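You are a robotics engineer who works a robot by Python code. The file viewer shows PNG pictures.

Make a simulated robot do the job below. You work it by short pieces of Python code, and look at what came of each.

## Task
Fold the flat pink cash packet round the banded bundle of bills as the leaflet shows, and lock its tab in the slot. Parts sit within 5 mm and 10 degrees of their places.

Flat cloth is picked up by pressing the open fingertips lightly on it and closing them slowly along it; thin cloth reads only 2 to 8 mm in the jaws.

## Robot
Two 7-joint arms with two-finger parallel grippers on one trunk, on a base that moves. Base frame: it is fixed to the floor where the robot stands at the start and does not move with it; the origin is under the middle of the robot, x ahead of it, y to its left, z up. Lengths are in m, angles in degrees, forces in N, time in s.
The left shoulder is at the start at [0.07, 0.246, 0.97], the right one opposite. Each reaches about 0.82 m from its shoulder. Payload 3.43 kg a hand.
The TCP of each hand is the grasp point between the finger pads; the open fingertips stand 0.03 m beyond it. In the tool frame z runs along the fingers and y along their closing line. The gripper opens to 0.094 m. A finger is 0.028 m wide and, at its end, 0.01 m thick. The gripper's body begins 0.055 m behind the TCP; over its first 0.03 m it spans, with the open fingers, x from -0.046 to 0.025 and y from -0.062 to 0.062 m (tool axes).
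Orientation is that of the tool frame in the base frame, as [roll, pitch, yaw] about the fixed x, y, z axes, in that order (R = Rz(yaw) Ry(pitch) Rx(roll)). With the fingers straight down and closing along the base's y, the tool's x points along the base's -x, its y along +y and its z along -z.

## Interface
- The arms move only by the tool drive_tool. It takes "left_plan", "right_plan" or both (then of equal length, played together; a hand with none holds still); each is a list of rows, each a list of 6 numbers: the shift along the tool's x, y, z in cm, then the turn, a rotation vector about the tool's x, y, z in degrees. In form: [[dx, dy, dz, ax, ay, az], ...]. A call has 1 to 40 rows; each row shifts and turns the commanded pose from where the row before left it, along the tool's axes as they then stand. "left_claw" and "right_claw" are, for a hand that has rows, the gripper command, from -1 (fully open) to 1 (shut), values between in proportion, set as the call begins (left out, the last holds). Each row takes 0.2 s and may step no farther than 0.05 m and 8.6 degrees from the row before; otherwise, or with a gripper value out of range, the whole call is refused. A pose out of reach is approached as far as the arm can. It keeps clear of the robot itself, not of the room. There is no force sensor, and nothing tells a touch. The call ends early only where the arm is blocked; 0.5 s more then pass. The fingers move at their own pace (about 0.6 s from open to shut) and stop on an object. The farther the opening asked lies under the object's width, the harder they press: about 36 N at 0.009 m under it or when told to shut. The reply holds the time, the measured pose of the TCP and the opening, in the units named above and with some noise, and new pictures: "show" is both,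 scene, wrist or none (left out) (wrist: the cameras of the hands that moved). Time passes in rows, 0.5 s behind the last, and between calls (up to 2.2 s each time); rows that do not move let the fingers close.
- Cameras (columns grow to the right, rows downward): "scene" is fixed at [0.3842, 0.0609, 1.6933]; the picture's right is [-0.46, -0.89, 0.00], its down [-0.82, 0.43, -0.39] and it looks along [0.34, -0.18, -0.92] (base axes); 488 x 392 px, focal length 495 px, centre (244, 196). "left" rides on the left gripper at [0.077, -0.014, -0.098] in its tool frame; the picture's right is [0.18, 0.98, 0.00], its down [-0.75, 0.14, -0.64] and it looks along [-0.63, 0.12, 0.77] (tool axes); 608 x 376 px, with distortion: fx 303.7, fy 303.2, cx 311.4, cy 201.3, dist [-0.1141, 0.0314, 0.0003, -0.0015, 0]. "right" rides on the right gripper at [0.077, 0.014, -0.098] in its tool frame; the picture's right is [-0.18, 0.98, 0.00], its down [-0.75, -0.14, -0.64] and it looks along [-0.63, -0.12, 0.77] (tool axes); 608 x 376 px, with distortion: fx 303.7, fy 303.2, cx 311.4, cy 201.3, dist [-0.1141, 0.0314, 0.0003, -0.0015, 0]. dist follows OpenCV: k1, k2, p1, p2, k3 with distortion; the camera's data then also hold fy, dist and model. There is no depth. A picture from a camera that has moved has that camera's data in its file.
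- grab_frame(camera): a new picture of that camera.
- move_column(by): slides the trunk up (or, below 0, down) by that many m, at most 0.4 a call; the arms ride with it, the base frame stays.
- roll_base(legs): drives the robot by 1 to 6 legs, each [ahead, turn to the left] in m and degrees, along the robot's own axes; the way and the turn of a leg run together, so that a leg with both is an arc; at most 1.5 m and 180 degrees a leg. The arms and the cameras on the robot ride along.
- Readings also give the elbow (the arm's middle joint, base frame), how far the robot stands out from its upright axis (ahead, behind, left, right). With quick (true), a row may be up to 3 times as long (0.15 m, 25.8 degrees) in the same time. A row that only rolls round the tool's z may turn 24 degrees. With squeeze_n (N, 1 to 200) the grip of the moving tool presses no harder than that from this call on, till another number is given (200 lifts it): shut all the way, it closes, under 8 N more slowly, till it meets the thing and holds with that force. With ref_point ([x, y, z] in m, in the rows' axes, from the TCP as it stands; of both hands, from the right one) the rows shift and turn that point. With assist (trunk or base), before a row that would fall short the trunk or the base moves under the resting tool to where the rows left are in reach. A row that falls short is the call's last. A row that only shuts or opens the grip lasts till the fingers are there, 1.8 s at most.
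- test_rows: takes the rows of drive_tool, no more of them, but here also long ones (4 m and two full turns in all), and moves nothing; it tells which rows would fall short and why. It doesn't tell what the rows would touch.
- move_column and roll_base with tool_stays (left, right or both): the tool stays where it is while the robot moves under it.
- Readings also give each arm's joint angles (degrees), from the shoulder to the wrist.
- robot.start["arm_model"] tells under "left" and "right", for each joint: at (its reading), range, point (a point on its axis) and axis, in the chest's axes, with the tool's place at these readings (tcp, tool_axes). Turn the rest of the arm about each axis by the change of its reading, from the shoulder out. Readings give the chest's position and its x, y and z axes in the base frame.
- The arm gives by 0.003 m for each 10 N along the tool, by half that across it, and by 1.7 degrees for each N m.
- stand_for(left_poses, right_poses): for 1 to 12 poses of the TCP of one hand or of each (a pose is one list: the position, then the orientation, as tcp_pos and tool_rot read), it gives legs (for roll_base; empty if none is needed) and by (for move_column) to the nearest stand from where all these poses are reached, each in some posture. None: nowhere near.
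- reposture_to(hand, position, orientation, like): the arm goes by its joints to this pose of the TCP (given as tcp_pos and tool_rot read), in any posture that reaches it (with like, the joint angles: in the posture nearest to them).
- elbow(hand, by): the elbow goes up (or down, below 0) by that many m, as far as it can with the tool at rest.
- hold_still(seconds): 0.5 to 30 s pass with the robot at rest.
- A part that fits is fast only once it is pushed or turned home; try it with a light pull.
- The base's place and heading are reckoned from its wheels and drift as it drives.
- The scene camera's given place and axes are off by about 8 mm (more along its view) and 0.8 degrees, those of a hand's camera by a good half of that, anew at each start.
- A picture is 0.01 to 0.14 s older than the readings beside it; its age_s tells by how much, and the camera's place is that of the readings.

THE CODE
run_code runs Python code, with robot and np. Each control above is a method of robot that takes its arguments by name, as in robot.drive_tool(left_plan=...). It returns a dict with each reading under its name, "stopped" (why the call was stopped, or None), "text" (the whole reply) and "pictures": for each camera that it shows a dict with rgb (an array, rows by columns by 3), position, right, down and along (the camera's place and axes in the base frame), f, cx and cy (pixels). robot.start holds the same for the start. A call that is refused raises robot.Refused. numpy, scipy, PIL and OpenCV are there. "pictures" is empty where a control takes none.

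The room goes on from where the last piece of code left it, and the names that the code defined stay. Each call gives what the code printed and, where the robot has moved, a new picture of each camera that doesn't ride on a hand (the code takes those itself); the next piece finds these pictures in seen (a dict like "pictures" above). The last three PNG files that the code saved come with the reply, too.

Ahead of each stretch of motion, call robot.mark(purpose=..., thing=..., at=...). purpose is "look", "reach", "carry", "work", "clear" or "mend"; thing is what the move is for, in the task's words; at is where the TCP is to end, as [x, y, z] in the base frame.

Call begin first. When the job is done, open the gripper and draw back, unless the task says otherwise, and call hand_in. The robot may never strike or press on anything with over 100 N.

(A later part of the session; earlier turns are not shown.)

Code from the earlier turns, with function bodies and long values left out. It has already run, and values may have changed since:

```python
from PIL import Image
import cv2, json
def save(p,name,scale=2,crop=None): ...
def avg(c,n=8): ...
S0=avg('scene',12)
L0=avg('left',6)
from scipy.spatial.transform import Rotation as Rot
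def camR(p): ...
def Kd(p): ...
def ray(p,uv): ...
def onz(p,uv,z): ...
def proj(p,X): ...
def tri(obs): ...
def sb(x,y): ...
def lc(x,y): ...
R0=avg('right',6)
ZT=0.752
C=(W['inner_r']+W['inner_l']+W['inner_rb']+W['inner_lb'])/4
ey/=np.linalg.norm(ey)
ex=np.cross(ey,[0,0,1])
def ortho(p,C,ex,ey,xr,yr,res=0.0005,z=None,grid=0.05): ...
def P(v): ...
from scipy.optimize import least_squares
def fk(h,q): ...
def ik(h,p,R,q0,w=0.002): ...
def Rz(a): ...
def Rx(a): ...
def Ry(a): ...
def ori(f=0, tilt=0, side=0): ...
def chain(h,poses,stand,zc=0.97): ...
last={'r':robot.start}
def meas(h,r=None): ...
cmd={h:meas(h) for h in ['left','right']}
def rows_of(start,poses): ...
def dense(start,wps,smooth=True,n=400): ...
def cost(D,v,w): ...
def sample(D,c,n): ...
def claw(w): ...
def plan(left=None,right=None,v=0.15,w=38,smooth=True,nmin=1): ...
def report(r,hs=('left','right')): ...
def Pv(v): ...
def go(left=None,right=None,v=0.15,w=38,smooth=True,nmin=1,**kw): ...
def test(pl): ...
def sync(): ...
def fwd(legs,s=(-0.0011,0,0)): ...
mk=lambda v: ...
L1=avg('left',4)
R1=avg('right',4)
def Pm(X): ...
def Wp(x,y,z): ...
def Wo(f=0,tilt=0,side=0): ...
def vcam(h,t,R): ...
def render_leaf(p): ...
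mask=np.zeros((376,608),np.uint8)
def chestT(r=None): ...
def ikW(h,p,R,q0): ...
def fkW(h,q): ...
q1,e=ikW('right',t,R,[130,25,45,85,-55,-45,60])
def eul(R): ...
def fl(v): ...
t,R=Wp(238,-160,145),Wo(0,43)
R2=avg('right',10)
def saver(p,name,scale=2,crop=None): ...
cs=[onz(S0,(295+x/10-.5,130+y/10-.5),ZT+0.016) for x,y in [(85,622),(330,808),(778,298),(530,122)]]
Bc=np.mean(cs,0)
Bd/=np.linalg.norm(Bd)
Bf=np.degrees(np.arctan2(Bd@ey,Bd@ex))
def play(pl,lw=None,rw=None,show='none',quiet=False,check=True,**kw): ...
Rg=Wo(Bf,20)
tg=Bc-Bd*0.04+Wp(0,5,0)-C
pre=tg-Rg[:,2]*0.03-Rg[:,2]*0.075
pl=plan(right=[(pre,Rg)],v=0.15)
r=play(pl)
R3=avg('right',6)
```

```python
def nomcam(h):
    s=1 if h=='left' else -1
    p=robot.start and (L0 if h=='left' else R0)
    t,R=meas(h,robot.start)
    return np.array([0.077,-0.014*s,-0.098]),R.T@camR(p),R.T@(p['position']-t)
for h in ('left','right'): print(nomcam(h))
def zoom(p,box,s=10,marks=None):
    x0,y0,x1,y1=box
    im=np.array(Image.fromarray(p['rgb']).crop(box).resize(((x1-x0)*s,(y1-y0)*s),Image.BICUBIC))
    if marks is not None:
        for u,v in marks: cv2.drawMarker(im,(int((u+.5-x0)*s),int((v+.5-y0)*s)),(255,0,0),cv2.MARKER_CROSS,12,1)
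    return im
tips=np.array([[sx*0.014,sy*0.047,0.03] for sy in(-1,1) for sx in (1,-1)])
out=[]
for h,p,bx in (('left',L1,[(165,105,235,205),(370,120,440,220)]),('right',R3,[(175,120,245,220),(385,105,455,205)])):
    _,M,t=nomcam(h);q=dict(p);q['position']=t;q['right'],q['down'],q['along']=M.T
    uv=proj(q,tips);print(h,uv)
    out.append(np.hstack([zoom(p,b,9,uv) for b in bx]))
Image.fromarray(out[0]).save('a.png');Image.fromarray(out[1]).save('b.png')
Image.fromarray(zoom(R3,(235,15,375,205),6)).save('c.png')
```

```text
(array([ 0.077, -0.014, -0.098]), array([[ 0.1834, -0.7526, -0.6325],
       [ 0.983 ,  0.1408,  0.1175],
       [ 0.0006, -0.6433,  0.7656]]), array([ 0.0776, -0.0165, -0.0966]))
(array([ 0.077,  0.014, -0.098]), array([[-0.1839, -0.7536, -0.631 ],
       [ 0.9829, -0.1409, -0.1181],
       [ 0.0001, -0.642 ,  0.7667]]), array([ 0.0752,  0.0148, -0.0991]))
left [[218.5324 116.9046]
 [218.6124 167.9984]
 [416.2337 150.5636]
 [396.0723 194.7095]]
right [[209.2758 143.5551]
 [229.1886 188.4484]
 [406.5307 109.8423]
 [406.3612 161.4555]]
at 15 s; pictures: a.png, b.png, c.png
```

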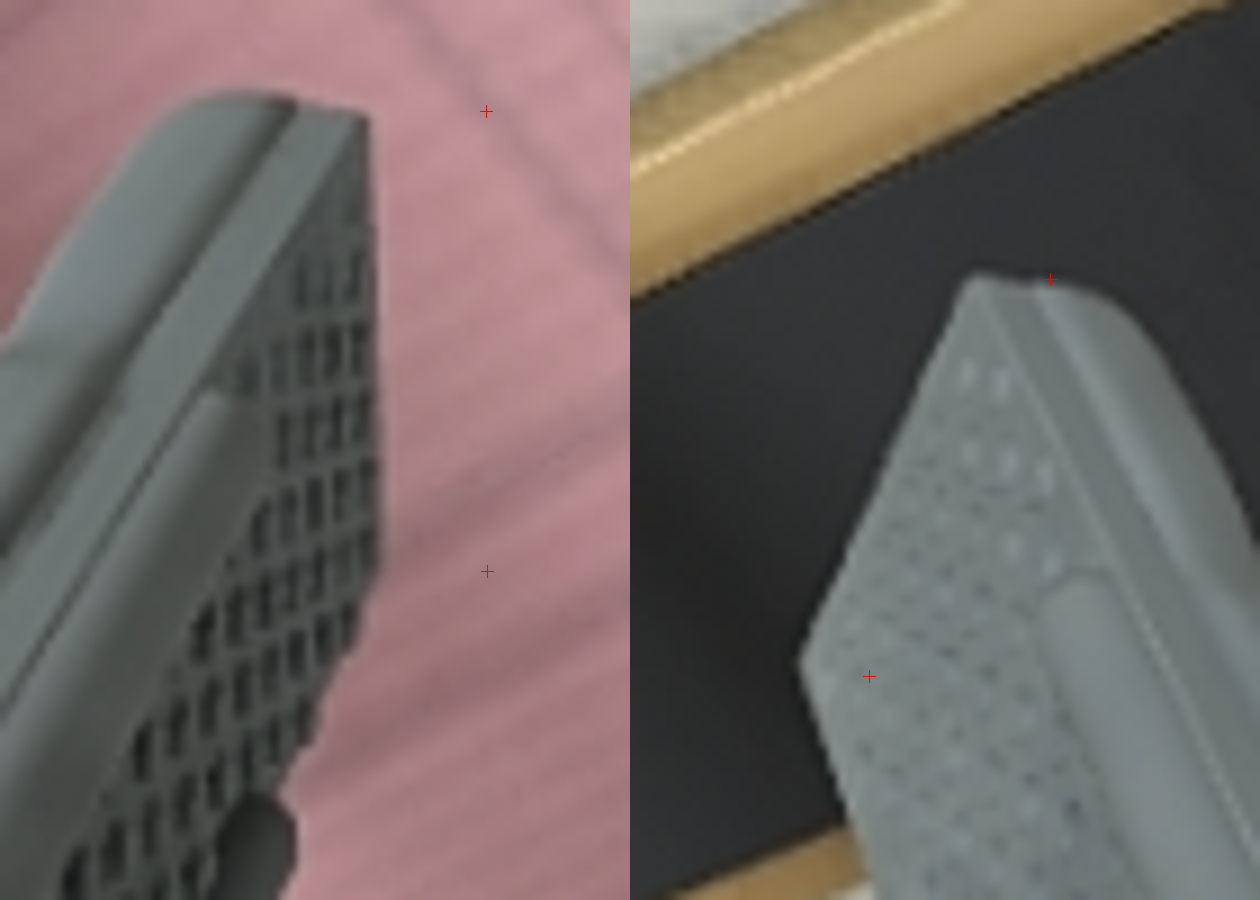

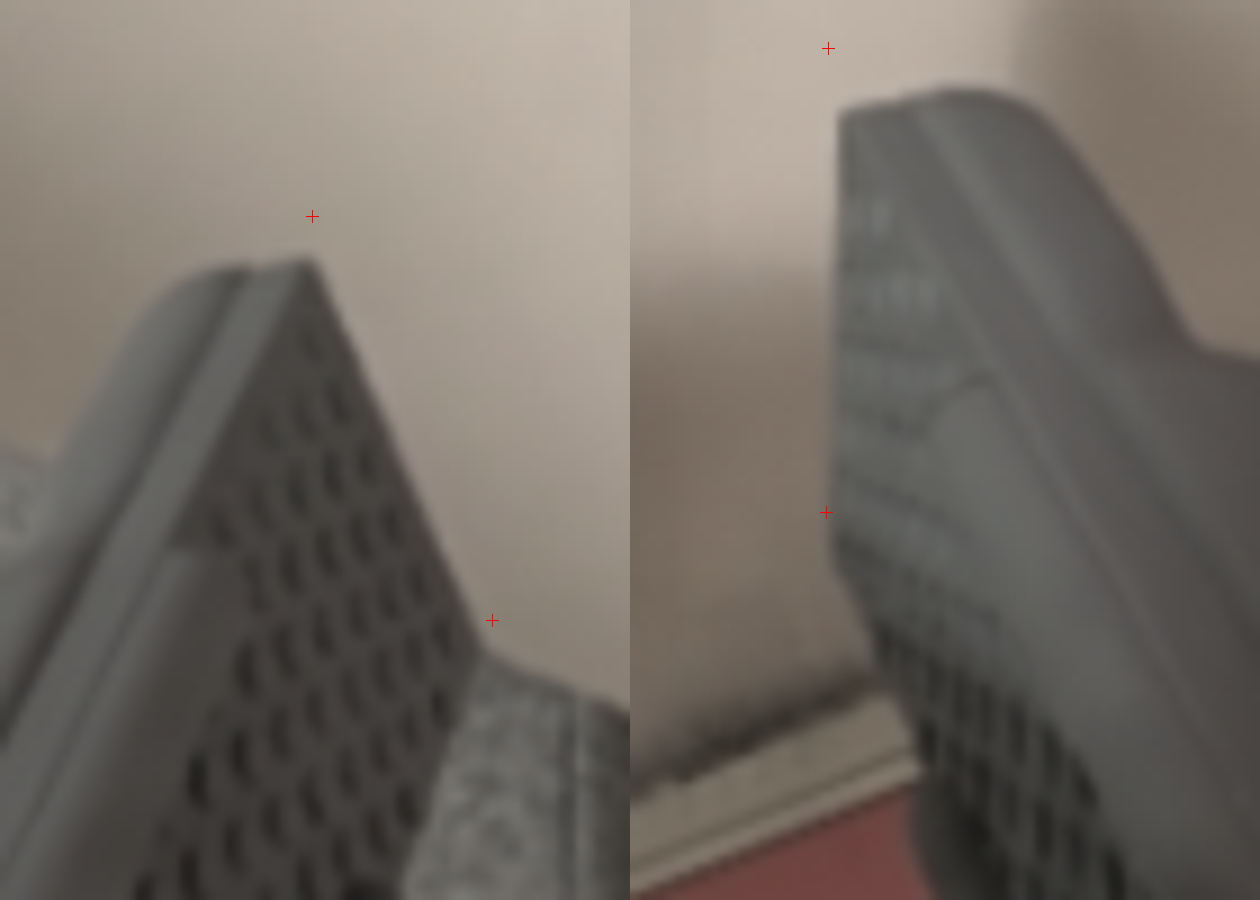

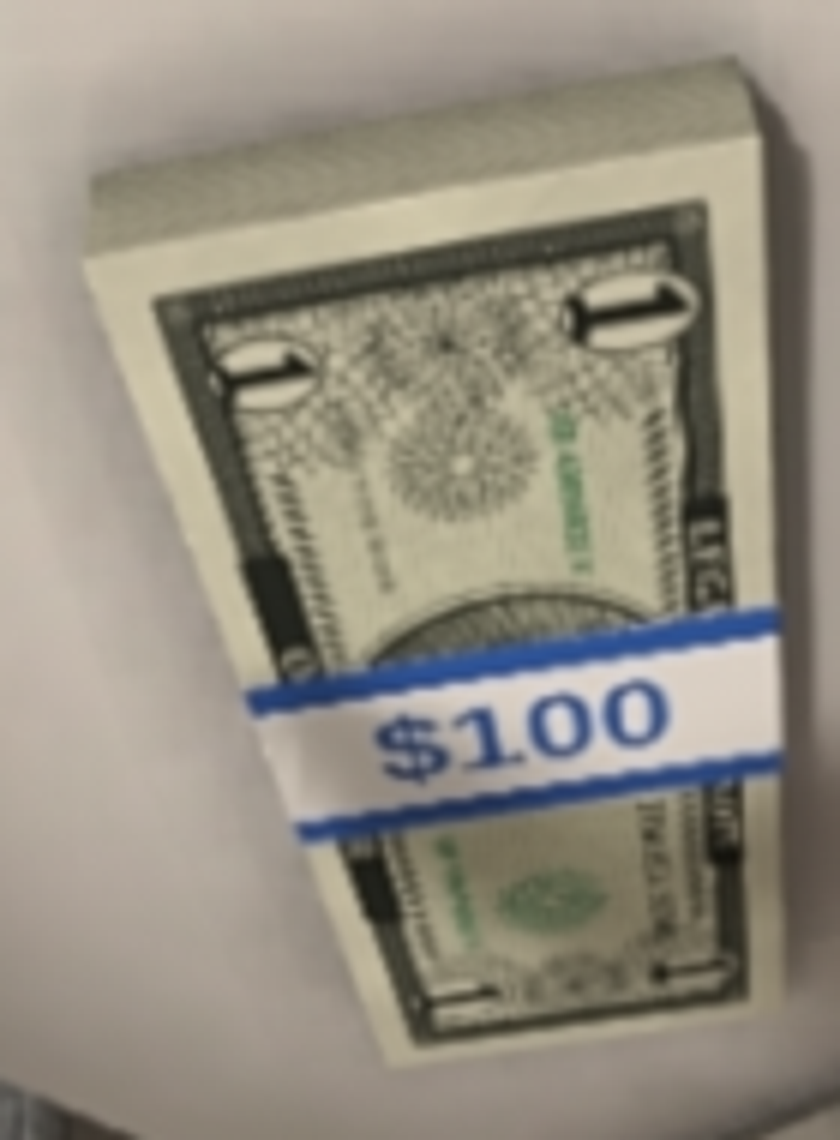

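```python
from scipy.ndimage import map_coordinates
NOM={}
for h,s in (('left',1),('right',-1)):
    al=np.array([-0.6318,0.1180*s,0.7661]);rt=np.array([0.1838*s,0.983,0]);al/=np.linalg.norm(al);rt-=al*(rt@al);rt/=np.linalg.norm(rt)
    NOM[h]=(np.array([0.077,-0.014*s,-0.098]),np.stack([rt,np.cross(al,rt),al],1))
def tcp_from_pic(h,p):
    R=camR(p)@NOM[h][1].T;return np.array(p['position'])-R@NOM[h][0],R
V={}
def addview(n,h,p,tcp=None):
    if h=='scene': V[n]=dict(h=h,p=p);return
    a=tcp_from_pic(h,p);b=tcp or meas(h)
    V[n]=dict(h=h,p=p,t=(a[0]+2*b[0])/3,R=Rot.from_matrix([a[1],b[1]]).mean().as_matrix());print(n,np.round(Pv(a[0]-b[0])*1000,1),np.round(np.degrees(Rot.from_matrix(a[1]@b[1].T).as_rotvec()),2))
mm=lambda t,e:(np.array(t),Rot.from_euler('xyz',e,degrees=True).as_matrix())
addview('S0','scene',S0)
addview('L1','left',L1,mm([0.8146,0.156,0.9566],[180,-0.15,100.1]))
addview('R1','right',R1,mm([0.4227,-0.2814,1.0007],[180,0,139.8]))
addview('R2','right',R2,mm([0.7769,-0.2815,0.8966],[180,42.8,141.4]))
addview('R3','right',R3)
# parameters: name -> (value, prior sigma)
PR={'zt':(752,10),'px':(-2,20),'py':(6,20),'pa':(0,3),'th':(1.2,0.5),
 'xf':(-59,2),'yf':(83.5,2),'yb':(85,2),'xs':(38,2),'y2':(105.5,1),'yL':(210,3),'yR':(211,3),'xt':(23.5,2),'yl':(85,2),'xl':(141,2),'xk':(155,2),'yk':(74,2),'yt0':(14,2),'yt1':(11.5,2),'xe':(162.5,2),'s0':(-50,2),'s1':(-45,2),'ys':(18,2),
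 'bx':(180,20),'by':(-240,20),'ba':(-30,5),'bl':(156,1.0),'bw':(66,2),'bh':(15,5),'fw':(14,0.3),'fz':(30,0.3)}
for h in ('left','right'):
    for i in range(3): PR[h+'t%d'%i]=(0,3);PR[h+'r%d'%i]=(0,0.4)
for i in range(3): PR['scenet%d'%i]=(0,12);PR['scener%d'%i]=(0,1.0)
X={k:v[0] for k,v in PR.items()}
C0,ex0,ey0=C.copy(),ex.copy(),ey.copy()
def vget(x,n): return np.array([x[n+'%d'%i] for i in range(3)])
def camof(x,n):
    v=V[n];p=dict(v['p']);h=v['h']
    if h=='scene':
        t=p['position']+vget(x,'scenet')/1000;M=Rot.from_rotvec(np.radians(vget(x,'scener'))).as_matrix()@camR(p)
    else:
        if n+'t0' not in x: T,R=v['t'],v['R']
        else: T=v['t']+vget(x,n+'t')/1000;R=Rot.from_rotvec(np.radians(vget(x,n+'r'))).as_matrix()@v['R']
        a,b=handcam(x,h);t=T+R@a;M=R@b
    p['position']=t;p['right'],p['down'],p['along']=M.T;return p
def handcam(x,h): return NOM[h][0]+vget(x,h+'t')/1000,Rot.from_rotvec(np.radians(vget(x,h+'r'))).as_matrix()@NOM[h][1]
def frameW(x,cx,cy,a,pts):
    q=np.atleast_2d(np.array(pts,float))@Rz(a).T+[cx,cy,0]
    return np.c_[(C0+q[:,:1]/1000*ex0+q[:,1:2]/1000*ey0)[:,:2],(x['zt']+q[:,2])/1000]
def pk(x,pts): return frameW(x,x['px'],x['py'],x['pa'],pts)
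def bd(x,pts): return frameW(x,x['bx'],x['by'],x['ba'],pts)
def outline(x):
    Lh=[(x['xf'],x['yf']),(-x['xs'],x['yf']),(-x['xs'],x['y2']),(-x['xt'],x['yL']),(x['xt'],x['yL']),(x['xs'],x['y2']),(x['xs'],x['yl']),(x['xl'],x['yl']),(x['xk'],x['yk']),(x['xk'],x['yt0']),(x['xe'],x['yt1'])]
    Rh=[(a,-(b if b!=x['yL'] else x['yR'])) for a,b in Lh][::-1]
    o=Lh+Rh;E=[(o[i],o[(i+1)%len(o)]) for i in range(len(o))]
    return np.array(E)
GM={'right':cv2.dilate(mask,np.ones((9,9),np.uint8))}
ml=np.zeros((376,608),np.uint8);cv2.fillPoly(ml,[np.array([(30,376),(33,300),(55,255),(78,225),(145,145),(185,114),(207,116),(207,170),(176,257),(410,281),(389,193),(407,150),(425,152),(457,190),(510,273),(527,305),(545,376)])],1);GM['left']=cv2.dilate(ml,np.ones((9,9),np.uint8))
def pink(rgb): f=rgb.astype(float);return (f[...,0]-f[...,1])
def find_edges(x,n,w=5,only=None,gm=True):
    p=camof(x,n);im=pink(V[n]['p']['rgb']);out=[];E=outline(x)
    for i,(a,b) in enumerate(E):
        if only is not None and i not in only: continue
        L=np.linalg.norm(b-a);d=(b-a)/L;nn=np.array([-d[1],d[0]])  # outward
        for s in np.arange(3,L-2.9,4):
            q=a+d*s;A,B,Cc=pk(x,[[*q,0],[*(q+nn),0],[*(q+d),0]])
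            if (A-p['position'])@p['along']<0.03 or (A-p['position'])@p['along']/np.linalg.norm(A-p['position'])<0.6: continue
            u,ub,uc=proj(p,[A,B,Cc]);tt=(uc-u)/np.linalg.norm(uc-u);nu=np.array([-tt[1],tt[0]]);nu*=np.sign(nu@(ub-u))
            ss=np.arange(-w,w+.01,.25);Q=u+ss[:,None]*nu
            if Q.min()<1 or Q[:,0].max()>im.shape[1]-2 or Q[:,1].max()>im.shape[0]-2: continue
            if gm and V[n]['h']!='scene' and GM[V[n]['h']][Q[:,1].astype(int),Q[:,0].astype(int)].any(): continue
            pr=map_coordinates(im,[Q[:,1],Q[:,0]],order=1);hi,lo=pr[:4].mean(),pr[-4:].mean()
            if hi-lo<15: continue
            k=np.where(pr>(hi+lo)/2)[0][-1]
            if k>=len(pr)-1: continue
            so=ss[k]+.25*(pr[k]-(hi+lo)/2)/(pr[k]-pr[k+1])
            out.append((i,s/L,float((B-A)@(p['position']-A)<0),*(u+so*nu),*nu))
    return np.array(out)
EO={};PO=[];FP={}
def zz(box,s,x,y): return (box[0]+x/s-.5,box[1]+y/s-.5)
TIPO={'left':[zz((165,105),9,369,116),zz((165,105),9,383,570),zz((370,120),9,974-630,272),zz((370,120),9,800-630,661)],
 'right':[zz((175,120),9,311,257),zz((175,120),9,482,648),zz((385,105),9,839-630,109),zz((385,105),9,830-630,562)]}
bc=lambda sx,sy,top:(lambda x:bd(x,[[sx*x['bl']/2,sy*x['bw']/2,x['bh']*top]])[0])
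for uv,f in [((84,261),bc(-1,-1,1)),((763,134),bc(-1,1,1)),((92,177),bc(-1,-1,0)),((737,57),bc(-1,1,0)),((388,1068),bc(1,-1,1)),((785,1015),bc(1,1,1))]: PO.append(('R3',f,zz((235,15),6,*uv),0.5))
PO+=[('R2',bc(1,1,1),zz((0,0),6,935,88),0.5),('R1',bc(-1,1,1),zz((380,100),6,659,335),0.6),('R1',bc(1,-1,1),zz((380,100),6,78,742),0.6)]
for uv,f in [((82,622),bc(-1,1,1)),((330,812),bc(-1,-1,1)),((781,298),bc(1,-1,1)),((530,118),bc(1,1,1))]: PO.append(('S0',f,zz((295,130),10,*uv),0.8))
def resid(x,verbose=False):
    r=[[(x[k]-PR[k][0])/PR[k][1] for k in PR]];cams={n:camof(x,n) for n in V}
    E=outline(x)
    for n,o in EO.items():
        i=o[:,0].astype(int);q=E[i,0]+(E[i,1]-E[i,0])*o[:,1:2]
        e=((proj(cams[n],pk(x,np.c_[q,o[:,2]*x['th']]))-o[:,3:5])*o[:,5:7]).sum(1);r.append(e/1.0)
        if verbose: print(n,len(e),'edge rms',e.std().round(2),e.mean().round(2))
    for n,f,uv,s in PO:
        e=proj(cams[n],f(x))[0]-uv;r.append(e/s)
        if verbose and np.abs(e).max()>1: print(n,uv,e)
    for h in TIPO:
        q=dict(L1);a,b=handcam(x,h);q['position']=a;q['right'],q['down'],q['along']=b.T
        e=proj(q,[[sx*x['fw']/1000,sy*0.047,x['fz']/1000] for sy in(-1,1) for sx in (1,-1)])-np.array(TIPO[h]);r.append(e.ravel()/0.5)
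        if verbose: print(h,'tips',e.ravel().round(1))
    return np.concatenate(r)
def solve(verbose=True):
    global X,SD
    for n,v in V.items():
        if v['h']!='scene':
            for i in range(3): PR.setdefault(n+'t%d'%i,(0,0.5));PR.setdefault(n+'r%d'%i,(0,0.12))
    ks=list(PR);x0=np.array([X.get(k,PR[k][0]) for k in ks],float)
    s=least_squares(lambda v:resid(dict(zip(ks,v))),x0,loss='soft_l1',f_scale=2.0,x_scale=[PR[k][1] for k in ks],max_nfev=25)
    X=dict(zip(ks,s.x));SD=dict(zip(ks,np.sqrt(np.diag(np.linalg.inv(s.jac.T@s.jac)))))
    if verbose:
        resid(X,True);print({k:(round(float(X[k]),2),round(float(SD[k]),2)) for k in ks if k[:-2] not in V})
X['py']=0;X['px']=0;EO['S0']=find_edges(X,'S0',3)
X['py']=6;X['px']=-2
solve(False)
for w in (8,4):
    for n in ('L1','R1'): EO[n]=find_edges(X,n,w)
    solve(w==4)
```

```text
L1 [ 0.7 -0.9 -1.9] [-0.08 -0.04  0.16]
R1 [1.5 0.4 1.3] [-0.08 -0.03 -0.02]
R2 [ 2.2  0.4 -0.3] [ 0.07 -0.02 -0.04]
R3 [ 1.2  0.3 -1.6] [ 0.04  0.15 -0.  ]
S0 282 edge rms 0.08 -0.0
L1 229 edge rms 0.09 -0.01
R1 110 edge rms 0.12 0.01
left tips [ 0.  -0.5  0.1 -0.1 -0.2  0.   0.   0.7]
right tips [ 0.1 -0.1  0.2  0.2 -0.1  0.2 -0.2 -0.4]
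{'zt': (748.66, 1.09), 'px': (-2.16, 0.58), 'py': (11.92, 0.56), 'pa': (-0.06, 0.1), 'th': (1.16, 0.46), 'xf': (-59.46, 0.24), 'yf': (84.52, 0.43), 'yb': (85.0, 2.0), 'xs': (37.56, 0.21), 'y2': (105.55, 0.92), 'yL': (211.42, 0.52), 'yR': (213.34, 0.44), 'xt': (23.7, 0.19), 'yl': (85.45, 0.29), 'xl': (141.24, 1.21), 'xk': (156.08, 0.46), 'yk': (73.97, 0.96), 'yt0': (14.61, 1.57), 'yt1': (12.04, 1.47), 'xe': (164.04, 0.67), 's0': (-50.0, 2.0), 's1': (-45.0, 2.0), 'ys': (18.0, 2.0), 'bx': (182.27, 0.78), 'by': (-235.76, 0.64), 'ba': (-30.32, 0.19), 'bl': (155.82, 0.69), 'bw': (65.93, 0.43), 'bh': (13.92, 0.49), 'fw': (13.67, 0.11), 'fz': (29.87, 0.3), 'leftt0': (0.17, 0.45), 'leftr0': (-0.54, 0.17), 'leftt1': (1.48, 0.5), 'leftr1': (-0.17, 0.18), 'leftt2': (3.61, 0.53), 'leftr2': (0.08, 0.12), 'rightt0': (0.6, 0.47), 'rightr0': (-0.14, 0.15), 'rightt1': (-0.43, 0.49), 'rightr1': (-0.22, 0.19), 'rightt2': (1.03, 0.52), 'rightr2': (-0.79, 0.12), 'scenet0': (-2.82, 6.38), 'scener0': (-0.01, 0.34), 'scenet1': (11.11, 6.27), 'scener1': (-0.33, 0.39), 'scenet2': (3.68, 3.63), 'scener2': (-0.01, 0.15)}
at 15 s; pictures: none, as the robot has not moved
```

```python
def setframe():
    global C,ex,ey,ZT
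    C=pk(X,[[0,0,0]])[0];ZT=C[2];ex=Rz(X['pa'])@ex0;ey=Rz(X['pa'])@ey0
setframe()
def tip(p,R): return (p-R[:,2]*0.03,R)
Rg=Wo(X['ba']-X['pa'],20)
g=tip(bd(X,[[-42,0,7.0]])[0],Rg)
print(Pm(g[0]),Pm(cmd['right'][0]))
r=go(right=[(g[0]-Rg[:,2]*0.025,Rg),g],v=0.08)
R4=avg('right',4);addview('R4','right',R4);saver(R4,'a.png',2.4)
```

```text
[ 139.6 -221.2   35.2] [ 118.5 -212.6  110. ]
t 16.9 stopped None
  right P [ 136.4 -218.3   46.8] err mm [-3.1  2.9 11.6] deg [ 1.4 -1.   0.6] w 0.0935 q [134.5, 11.8, 27.1, 92.4, -44.9, -52.3, 92.8]
R4 [ 2.8  0.  -0.3] [ 0.06 -0.12 -0.04]
at 17 s; pictures: scene, a.png
```

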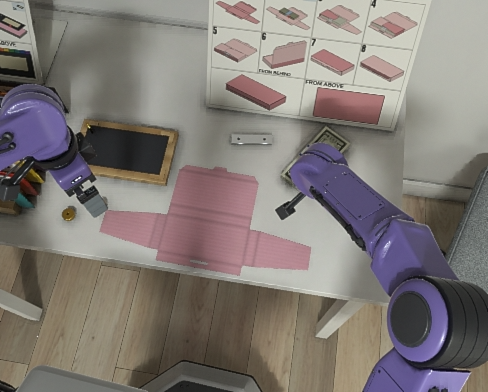

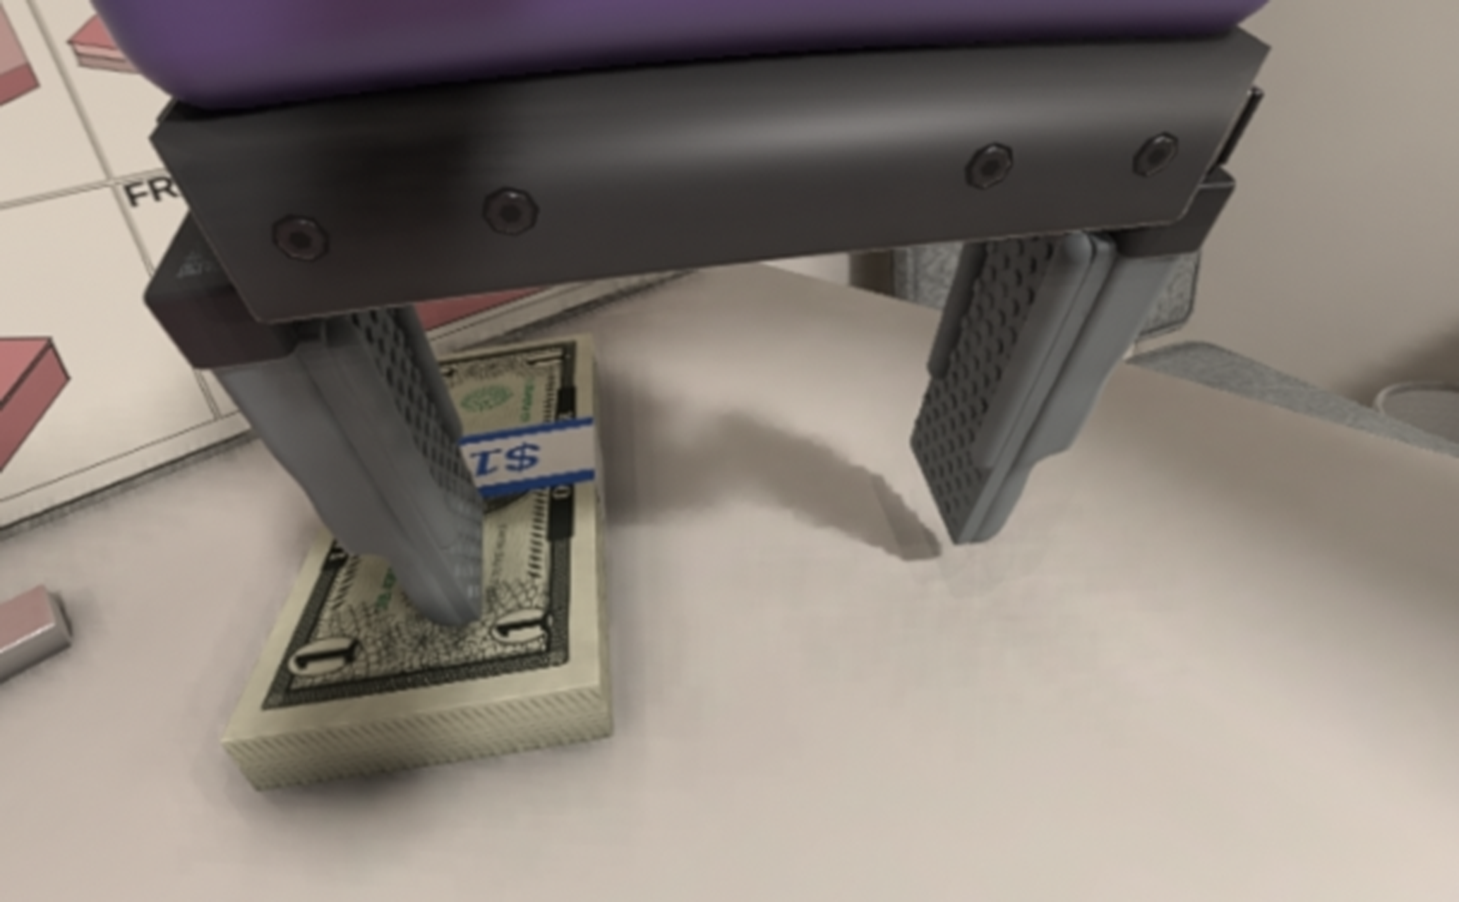

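```python
V.pop('R4')
def hc(h,p,tcp=None):
    t,R=tcp or meas(h);a,b=handcam(X,h);q=dict(p);q['position']=t+R@a;q['right'],q['down'],q['along']=(R@b).T;return q
def unrot(x,y,s=2.4): return (608-x/s-.5,376-y/s-.5)
c4=hc('right',R4)
cs=[onz(c4,unrot(*u),ZT+0.014) for u in [(222,742),(607,684),(591,334)]]
for c in cs: print(Pm(c))
print([Pm(onz(c4,unrot(*u),ZT)) for u in [(257,792),(613,736)]])
Bc=(cs[0]+cs[2])/2;Bd=cs[2]-cs[1];print(np.linalg.norm(Bd),np.linalg.norm(cs[1]-cs[0]));Bd/=np.linalg.norm(Bd);Bf=np.degrees(np.arctan2(Bd@ey,Bd@ex));print(Pm(Bc),Bf)
S2=avg('scene',4)
d=np.abs(S2['rgb'].astype(int)-S0['rgb']).max(2).clip(0,80)*3
Image.fromarray(np.hstack([S2['rgb'],np.stack([d]*3,-1).astype(np.uint8)])).resize((1464,588)).save('a.png')
```

```text
[ 163.6 -128.6   14. ]
[ 130.1 -186.2   14. ]
[ 263.6 -262.3   14. ]
[array([ 163.3, -128.5,    0. ]), array([ 130.9, -185. ,    0. ])]
0.15364512771167793 0.06659691939742463
[ 213.6 -195.5   14. ] -29.72799354461053
at 17 s; pictures: a.png
```

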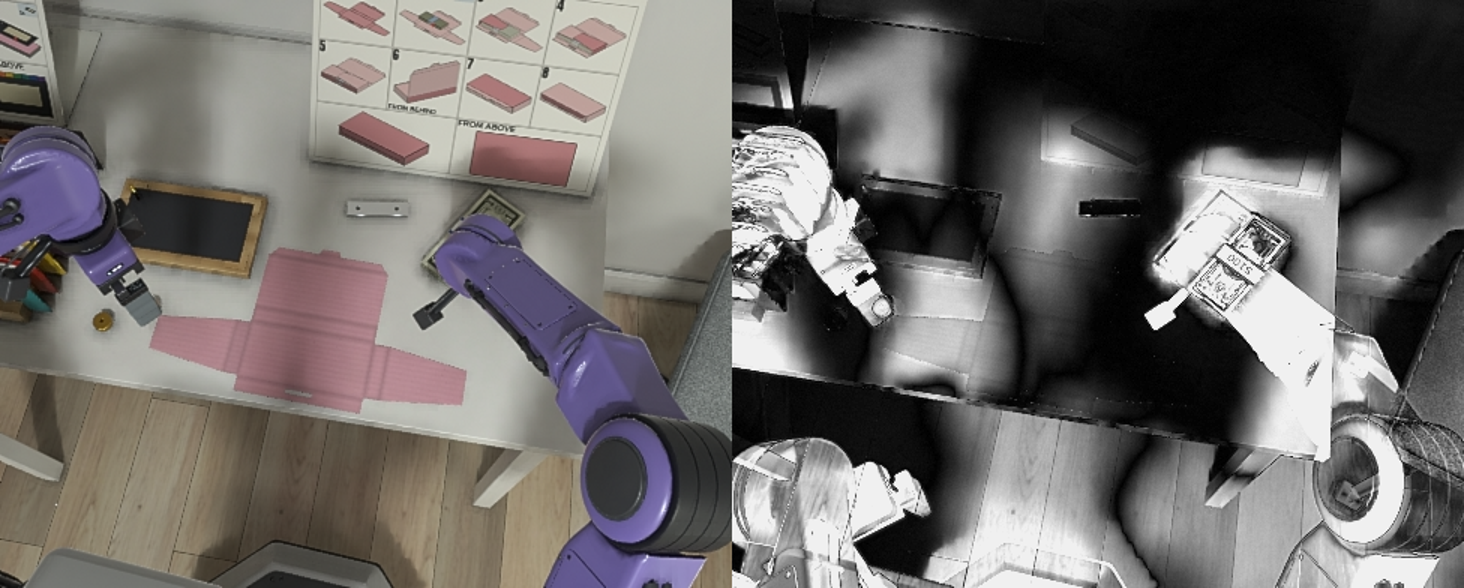

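```python
Rg=Wo(Bf,20)
gt=Bc-Bd*0.042;gt[2]=ZT+0.008
g=tip(gt,Rg)
robot.mark(purpose='mend',thing='bundle of bills',at=fl(g[0]))
p0=cmd['right'][0]
r=go(right=[(p0+[0,0,0.03],Rg),(g[0]+[0,0,0.033],Rg)],v=0.1)
R5=avg('right',4);saver(R5,'a.png',2.4)
```

```text
t 18.6 stopped None
  right P [ 168.2 -170.6   68.2] err mm [-0.  -1.1 -1. ] deg [-0.  -0.1  0.1] w 0.0939 q [130.3, 4.5, 31.7, 79.2, -36.1, -62.6, 92.3]
at 19 s; pictures: scene, a.png
```

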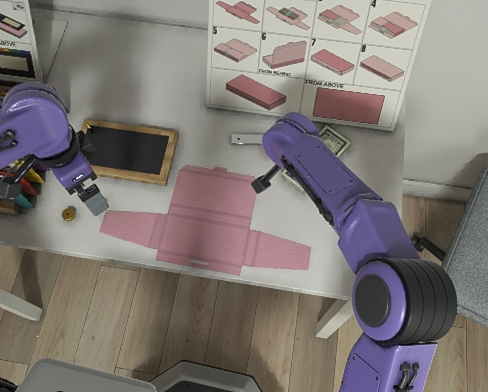

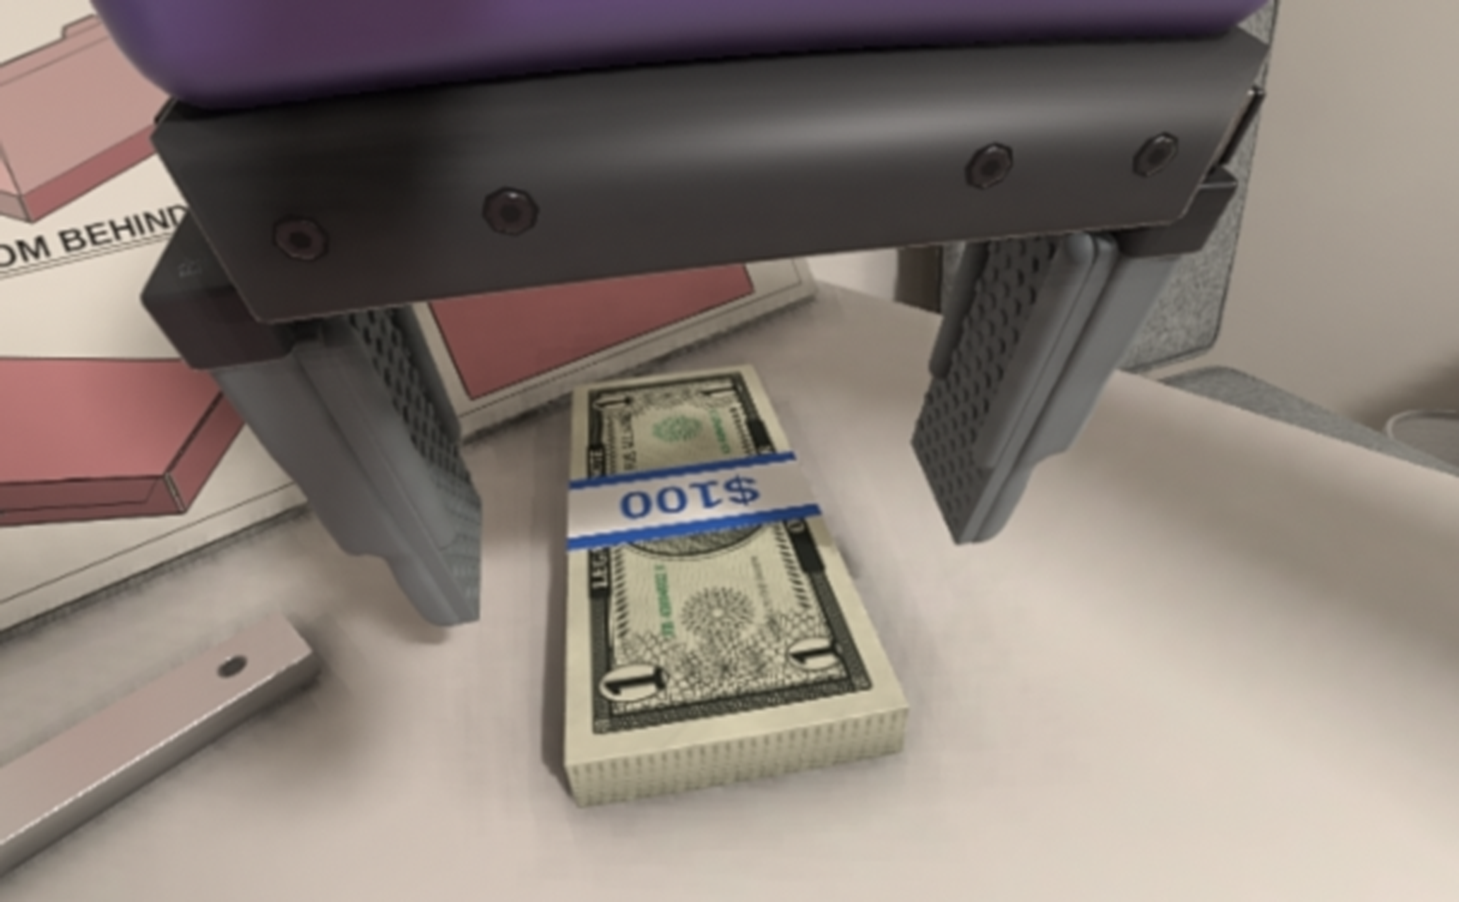

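```python
c5=hc('right',R5)
cs=[onz(c5,unrot(*u),ZT+0.015) for u in [(564,768),(907,708),(752,365),(573,385)]]
print([Pm(c) for c in cs],Pm(np.mean(cs,0)))
robot.mark(purpose='reach',thing='bundle of bills',at=fl(g[0]))
r=go(right=[g],v=0.06,show='wrist')
err=meas('right')[0]-g[0]
if abs(err[2])<0.003:
    r=go(right=[g],nmin=1,rw=0.055)
R6=avg('right',4);saver(R6,'a.png',2.4)
```

```text
[array([ 165.8, -129.5,   15. ]), array([ 133.5, -186. ,   15. ]), array([ 266.1, -264. ,   15. ]), array([ 300.6, -208. ,   15. ])] [ 216.5 -196.9   15. ]
t 19.7 stopped None
  right P [ 167.8 -168.8   36.6] err mm [-0.4  0.8  0.4] deg [-0.  -0.1  0.1] w 0.0939 q [127.7, 3.0, 29.8, 79.6, -38.3, -58.1, 92.9]
t 20.5 stopped None
  right P [ 167.9 -168.8   36.7] err mm [-0.3  0.7  0.5] deg [ 0.1 -0.  -0. ] w 0.0651 q [127.7, 3.0, 29.8, 79.6, -38.3, -58.0, 92.8]
at 21 s; pictures: scene, a.png
```

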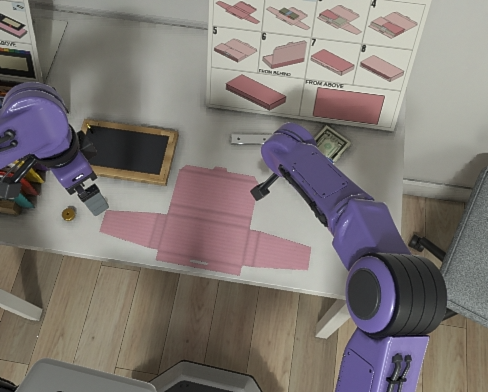

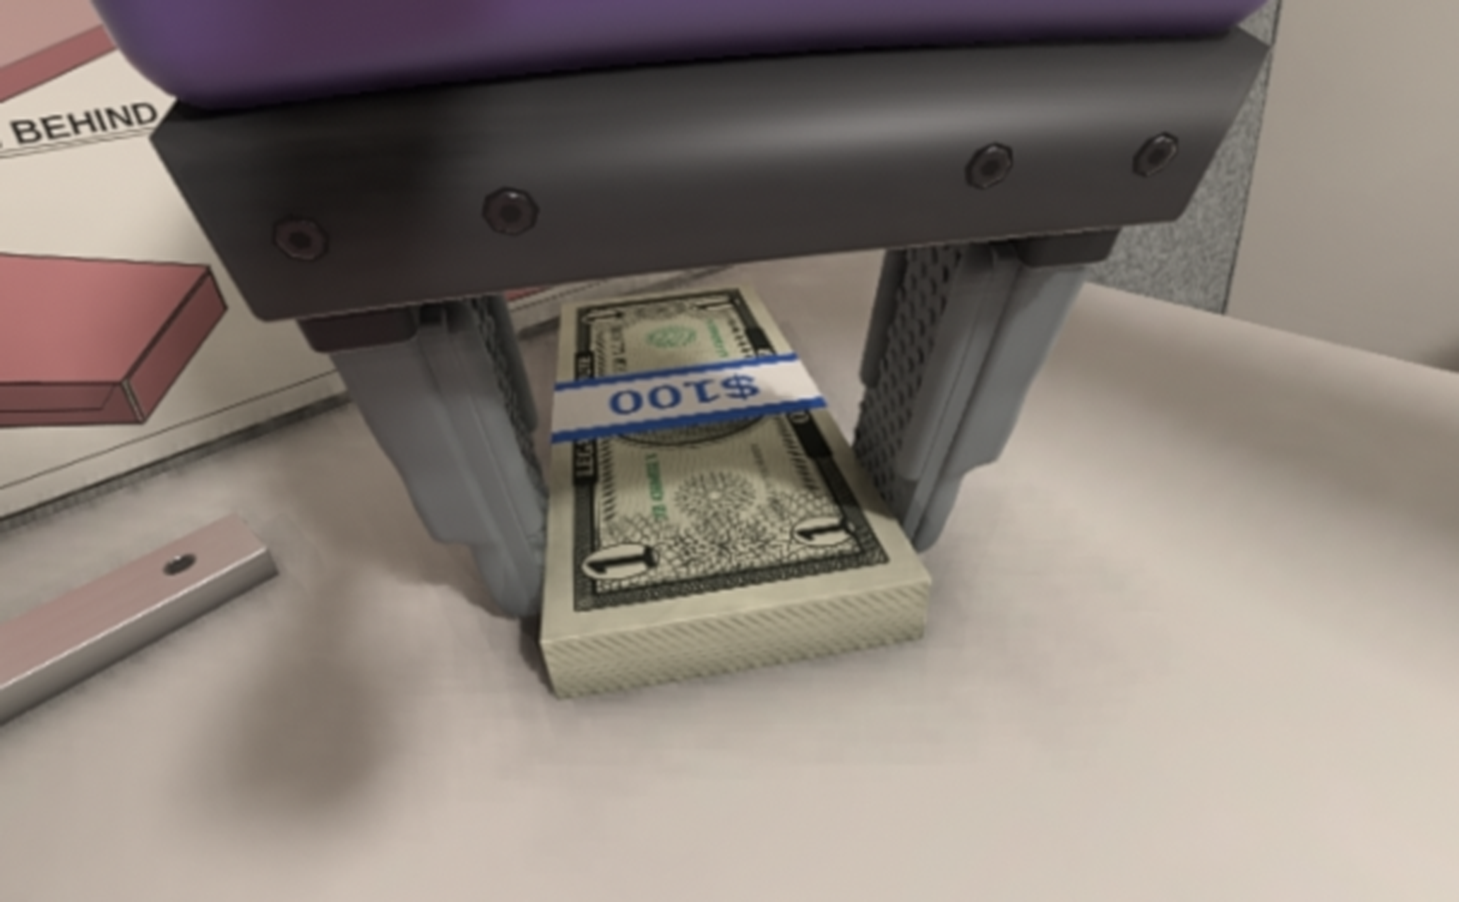

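```python
def toolcam(h,p):
    a,b=handcam(X,h);q=dict(p);q['position']=a;q['right'],q['down'],q['along']=b.T;return q
tc=toolcam('right',R6)
obs=[((-78,33,14),(540,642)),((-78,-33,14),(932,579)),((-78,33,0),(557,700)),((-78,-33,0),(922,636)),((78,-33,14),(751,288)),((78,33,14),(562,306))]
t_,R_=meas('right')
RB0=R_.T@Rz(np.degrees(np.arctan2(Bd[1],Bd[0])));tB0=R_.T@(np.r_[Bc[:2],ZT]-t_)
def fB(v):
    Rb=Rot.from_rotvec(v[3:]).as_matrix()@RB0
    return np.r_[np.concatenate([proj(tc,tB0+v[:3]+Rb@np.array(a)/1000)[0]-unrot(*u) for a,u in obs]),v[3:]/0.01]
s=least_squares(fB,np.zeros(6));print(s.x,s.fun.round(1))
tB=tB0+s.x[:3];RB=Rot.from_rotvec(s.x[3:]).as_matrix()@RB0;print(tB*1000,Pm(t_+R_@tB))
# keep the tilt as gripped; bundle bottom centre in the tool frame
tB[1]=0
Rp=Wo(90,20)
def place(z): return (Wp(0,0,z)-Rp@tB,Rp)
print(Pm(place(2)[0]))
p0=cmd['right'][0]
wps=[(p0+[0,0,0.025],Rg),(Wp(90,-115,80),Wo(25,20)),place(22)]
RL=Wo(-90,0)
lw=[tip(Wp(0,178,45),RL)]
pl=plan(right=wps,left=lw,v=0.15,w=36);print(len(pl['left']));test(pl)
robot.mark(purpose='carry',thing='bundle of bills',at=fl(place(2)[0]))
r=play(pl,lw=0.08)
R7=avg('right',4);L7=avg('left',4);S7=avg('scene',4);saver(R7,'a.png',2.4);saver(L7,'b.png',2.4)
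addview('R7','right',R7);addview('L7','left',L7)
```

```text
[-0.0043  0.0001  0.0026  0.0016  0.0091  0.0051] [-0.4  0.   0.4 -0.3  0.2  0.5 -0.6 -0.6  0.8  1.1 -0.1 -0.5  0.2  0.9  0.5]
[-41.4841  -0.3875  55.2005] [ 218.  -197.8   -0.9]
[  0.  -57.9  39.7]
20
every row is in reach
t 25.2 stopped None
  left P [ -0.8 178.3  73. ] err mm [-0.8  0.3 -2. ] deg [ 0.   0.2 -0.1] w 0.0801 q [148.9, 38.8, 28.8, 117.1, -34.7, -72.5, -23.5]
  right P [  2.2 -58.6  59.5] err mm [ 2.2 -0.8 -0.1] deg [-0.1  0.1 -0.2] w 0.0651 q [116.3, 30.4, 64.4, 107.4, -44.4, -64.4, -9.1]
R7 [-1.3  2.6 -0.5] [-0.01  0.07  0.05]
L7 [ 2.1 -1.4 -0.8] [ 0.09 -0.17 -0.03]
at 25 s; pictures: scene, a.png, b.png
```

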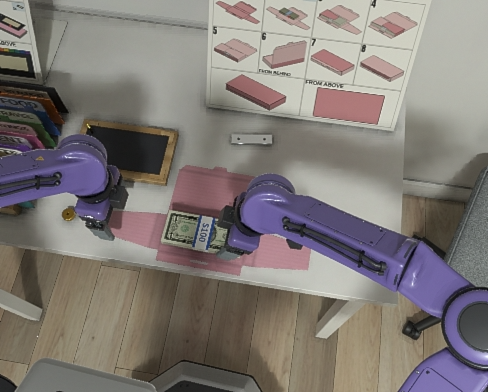

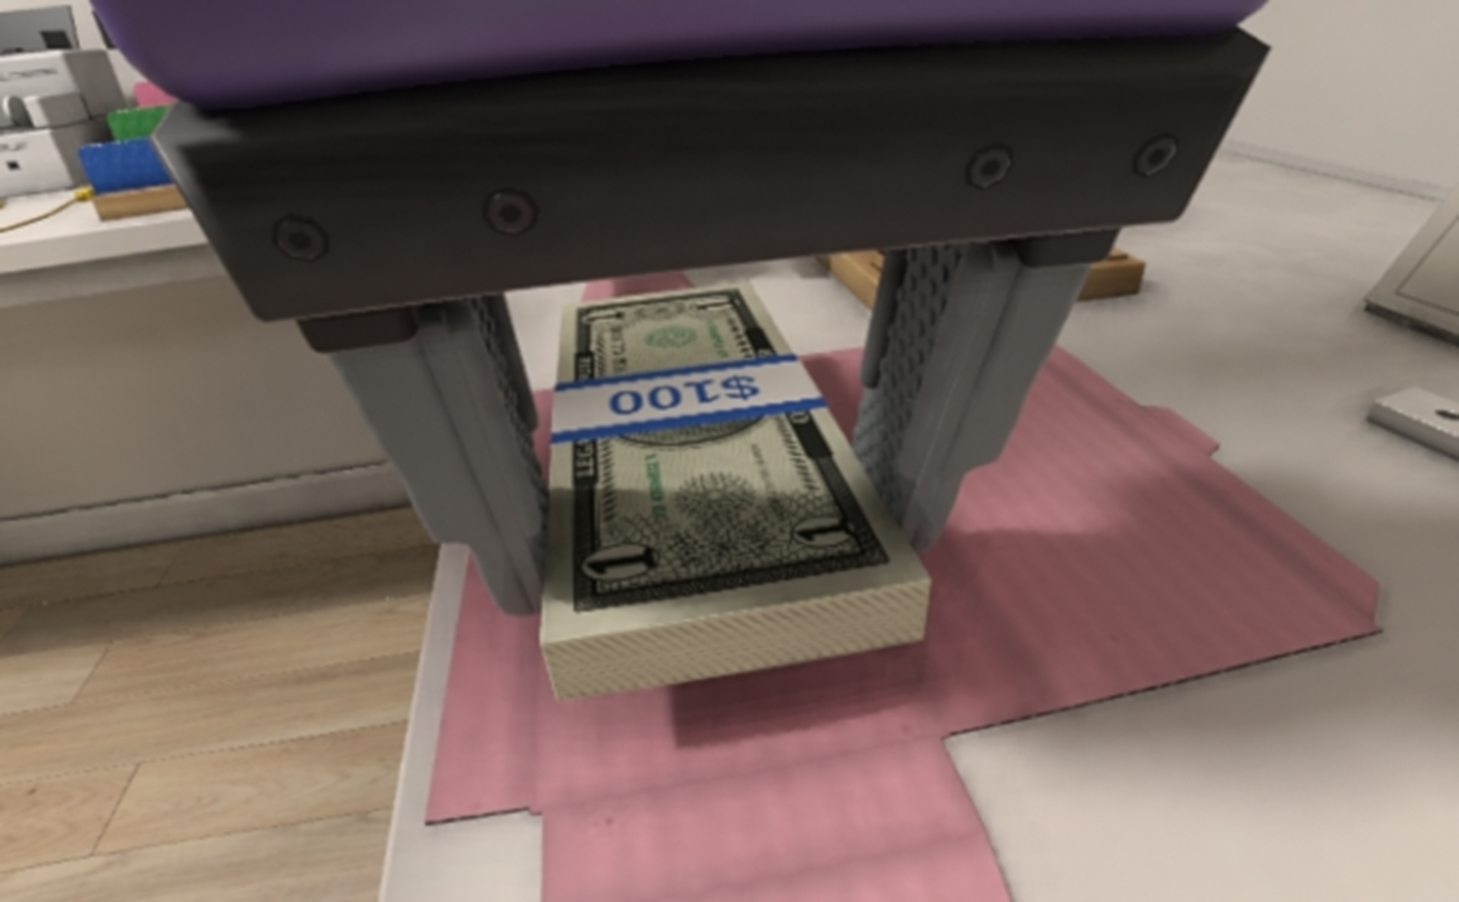

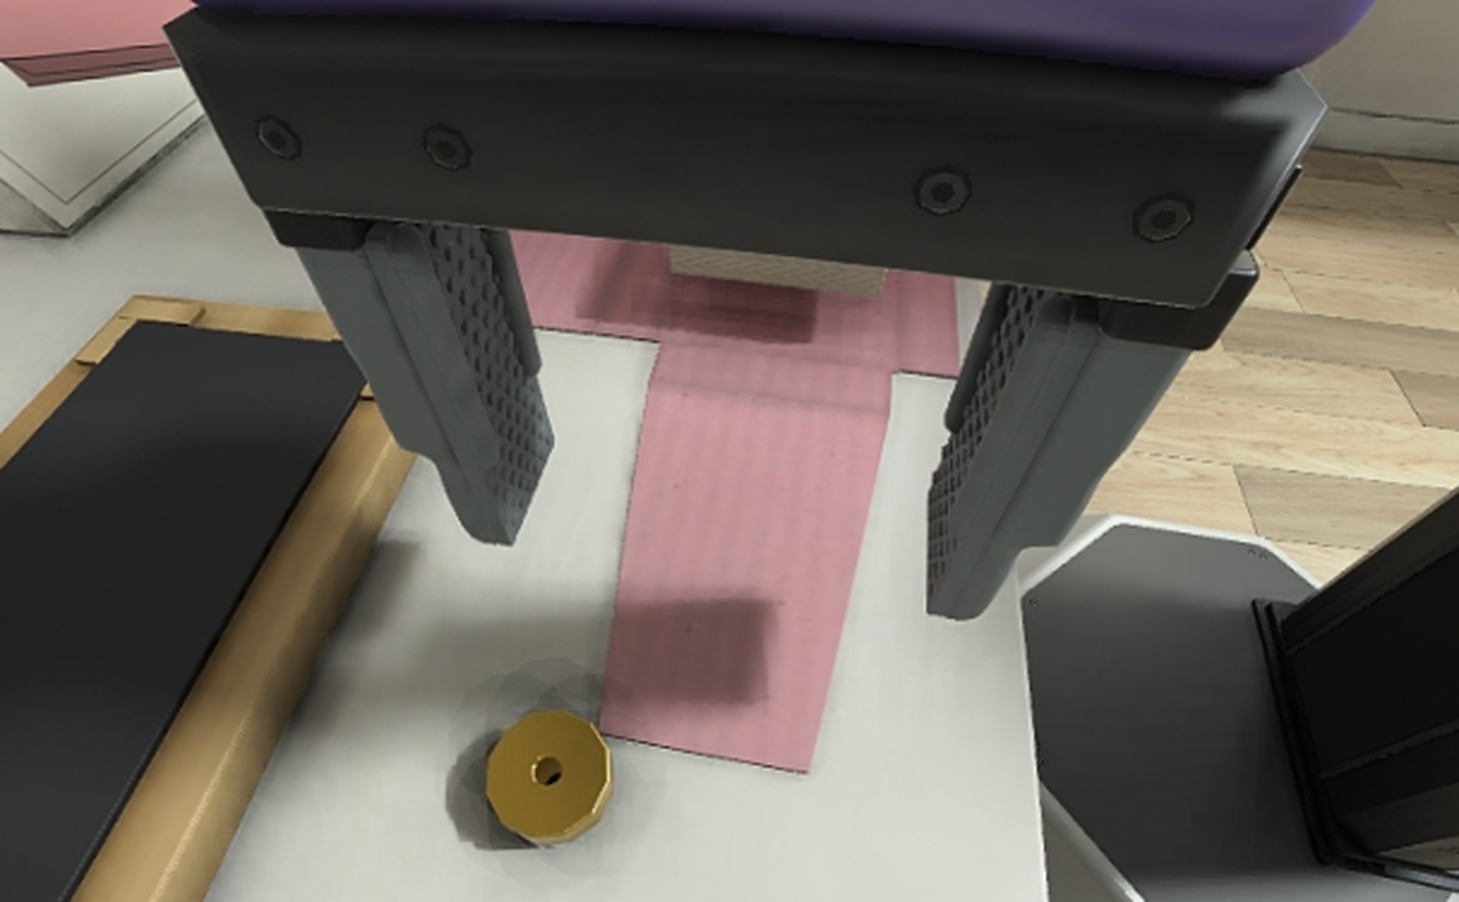

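```python
def gmask(h,w):
    # gripper mask for an opening w from simple boxes
    m=np.zeros((376,608),np.uint8);q=toolcam(h,L1)
    for s in (-1,1):
        for (y0,y1,z0,z1,xh) in [(0,0.0105,0.01,0.031,0.0145),(0,0.021,-0.055,0.014,0.017)]:
            pts=[[sx*xh,s*(w/2+y),z] for sx in(-1,1) for y in (y0,y1) for z in np.linspace(z0,z1,4)]
            cv2.fillConvexPoly(m,cv2.convexHull(proj(q,pts).astype(np.int32)),1)
    body={'right':[(78,376),(78,285),(115,282),(505,238),(545,325),(608,376)],'left':[(30,376),(33,300),(105,246),(500,286),(545,376)]}[h]
    cv2.fillPoly(m,[np.array(body)],1)
    return cv2.dilate(m,np.ones((7,7),np.uint8))
GM['left']=gmask('left',0.08);GM['right']=gmask('right',0.065)
cv2.fillPoly(GM['right'],[np.array([(215,80),(390,80),(390,270),(215,270)])],1)
cv2.circle(GM['left'],(379,52),31,1,-1)
def outline(x):
    Lh=[(x['xf'],x['yf']),(-x['xs'],x['yf']),(-x['xs'],x['y2']),(-x['xt'],x['yL']),(x['xt'],x['yL']),(x['xs'],x['y2']),(x['xs'],x['yl']),(x['xl'],x['yl']),(x['xk'],x['yk']),(x['xk'],x['yt0']),(x['xe'],x['yt1'])]
    Rh=[(a,-(b if b!=x['yL'] else x['yR'])) for a,b in Lh][::-1]
    o=Lh+Rh;return np.array([(o[i],o[(i+1)%len(o)]) for i in range(len(o))])
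for w in (9,4):
    for n in ('L7','R7'): EO[n]=find_edges(X,n,w)
    solve(w==4)
setframe()
def over(n,s=2.4,extra=None):
    p=camof(X,n);im=np.array(Image.fromarray(V[n]['p']['rgb']).resize((int(608*s),int(376*s)),Image.BICUBIC))
    for a,b in outline(X):
        Q=pk(X,[[*(a+(b-a)*u),0.5] for u in np.linspace(0,1,12)]);d=(Q-p['position']);Q=Q[d@p['along']/np.linalg.norm(d,axis=1)>0.6]
        if len(Q):
            for u in proj(p,Q): cv2.circle(im,tuple(((u+.5)*s).astype(int)),1,(0,0,255),-1)
    return im[::-1,::-1]
Image.fromarray(over('R7')).save('a.png')
Image.fromarray(zoom(L7,(330,15,420,95),10)).save('b.png');Image.fromarray(zoom(L1,(320,50,380,105),12)).save('c.png')
nut,e=tri([(camof(X,'L7'),unrot(546,771)),(camof(X,'L1'),(350.5,76.5))]);print(Pm(nut),e)
print([Pm(onz(camof(X,'L7'),unrot(*u),nut[2])) for u in [(552,709),(600,735),(612,770),(487,775)]])
```

```text
S0 282 edge rms 0.1 -0.01
L1 229 edge rms 0.1 -0.0
R1 110 edge rms 0.12 -0.03
L7 89 edge rms 0.12 0.01
R7 81 edge rms 0.15 0.02
left tips [ 0.1 -0.5  0.1 -0.1 -0.4  0.  -0.2  0.7]
right tips [ 0.3 -0.   0.3  0.2 -0.3  0.3 -0.5 -0.2]
{'zt': (748.71, 0.6), 'px': (-2.6, 0.34), 'py': (12.56, 0.36), 'pa': (-0.03, 0.08), 'th': (0.99, 0.42), 'xf': (-59.45, 0.19), 'yf': (84.42, 0.32), 'yb': (85.0, 2.0), 'xs': (37.59, 0.14), 'y2': (105.38, 0.81), 'yL': (211.15, 0.35), 'yR': (213.38, 0.42), 'xt': (23.75, 0.14), 'yl': (85.32, 0.24), 'xl': (141.47, 0.75), 'xk': (156.02, 0.36), 'yk': (73.89, 0.61), 'yt0': (14.46, 1.46), 'yt1': (12.37, 1.3), 'xe': (164.01, 0.52), 's0': (-50.0, 2.0), 's1': (-45.0, 2.0), 'ys': (18.0, 2.0), 'bx': (181.94, 0.61), 'by': (-235.42, 0.48), 'ba': (-30.32, 0.18), 'bl': (155.74, 0.63), 'bw': (65.91, 0.35), 'bh': (14.03, 0.45), 'fw': (13.7, 0.11), 'fz': (29.78, 0.32), 'leftt0': (0.21, 0.39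), 'leftr0': (-0.6, 0.14), 'leftt1': (1.25, 0.43), 'leftr1': (-0.14, 0.16), 'leftt2': (3.35, 0.52), 'leftr2': (0.01, 0.11), 'rightt0': (0.8, 0.4), 'rightr0': (-0.12, 0.11), 'rightt1': (-0.33, 0.37), 'rightr1': (-0.23, 0.15), 'rightt2': (0.76, 0.45), 'rightr2': (-0.79, 0.1), 'scenet0': (-1.43, 6.31), 'scener0': (-0.11, 0.33), 'scenet1': (13.43, 6.12), 'scener1': (-0.26, 0.38), 'scenet2': (3.62, 3.52), 'scener2': (-0.02, 0.14)}
[ 29.7 223.6  11.3] [0.0002 0.0002]
[array([ 32.5, 210.9,  11.3]), array([ 20.9, 214.2,  11.3]), array([ 16.6, 220.6,  11.3]), array([ 41.6, 226.8,  11.3])]
at 25 s; pictures: a.png, b.png, c.png
```

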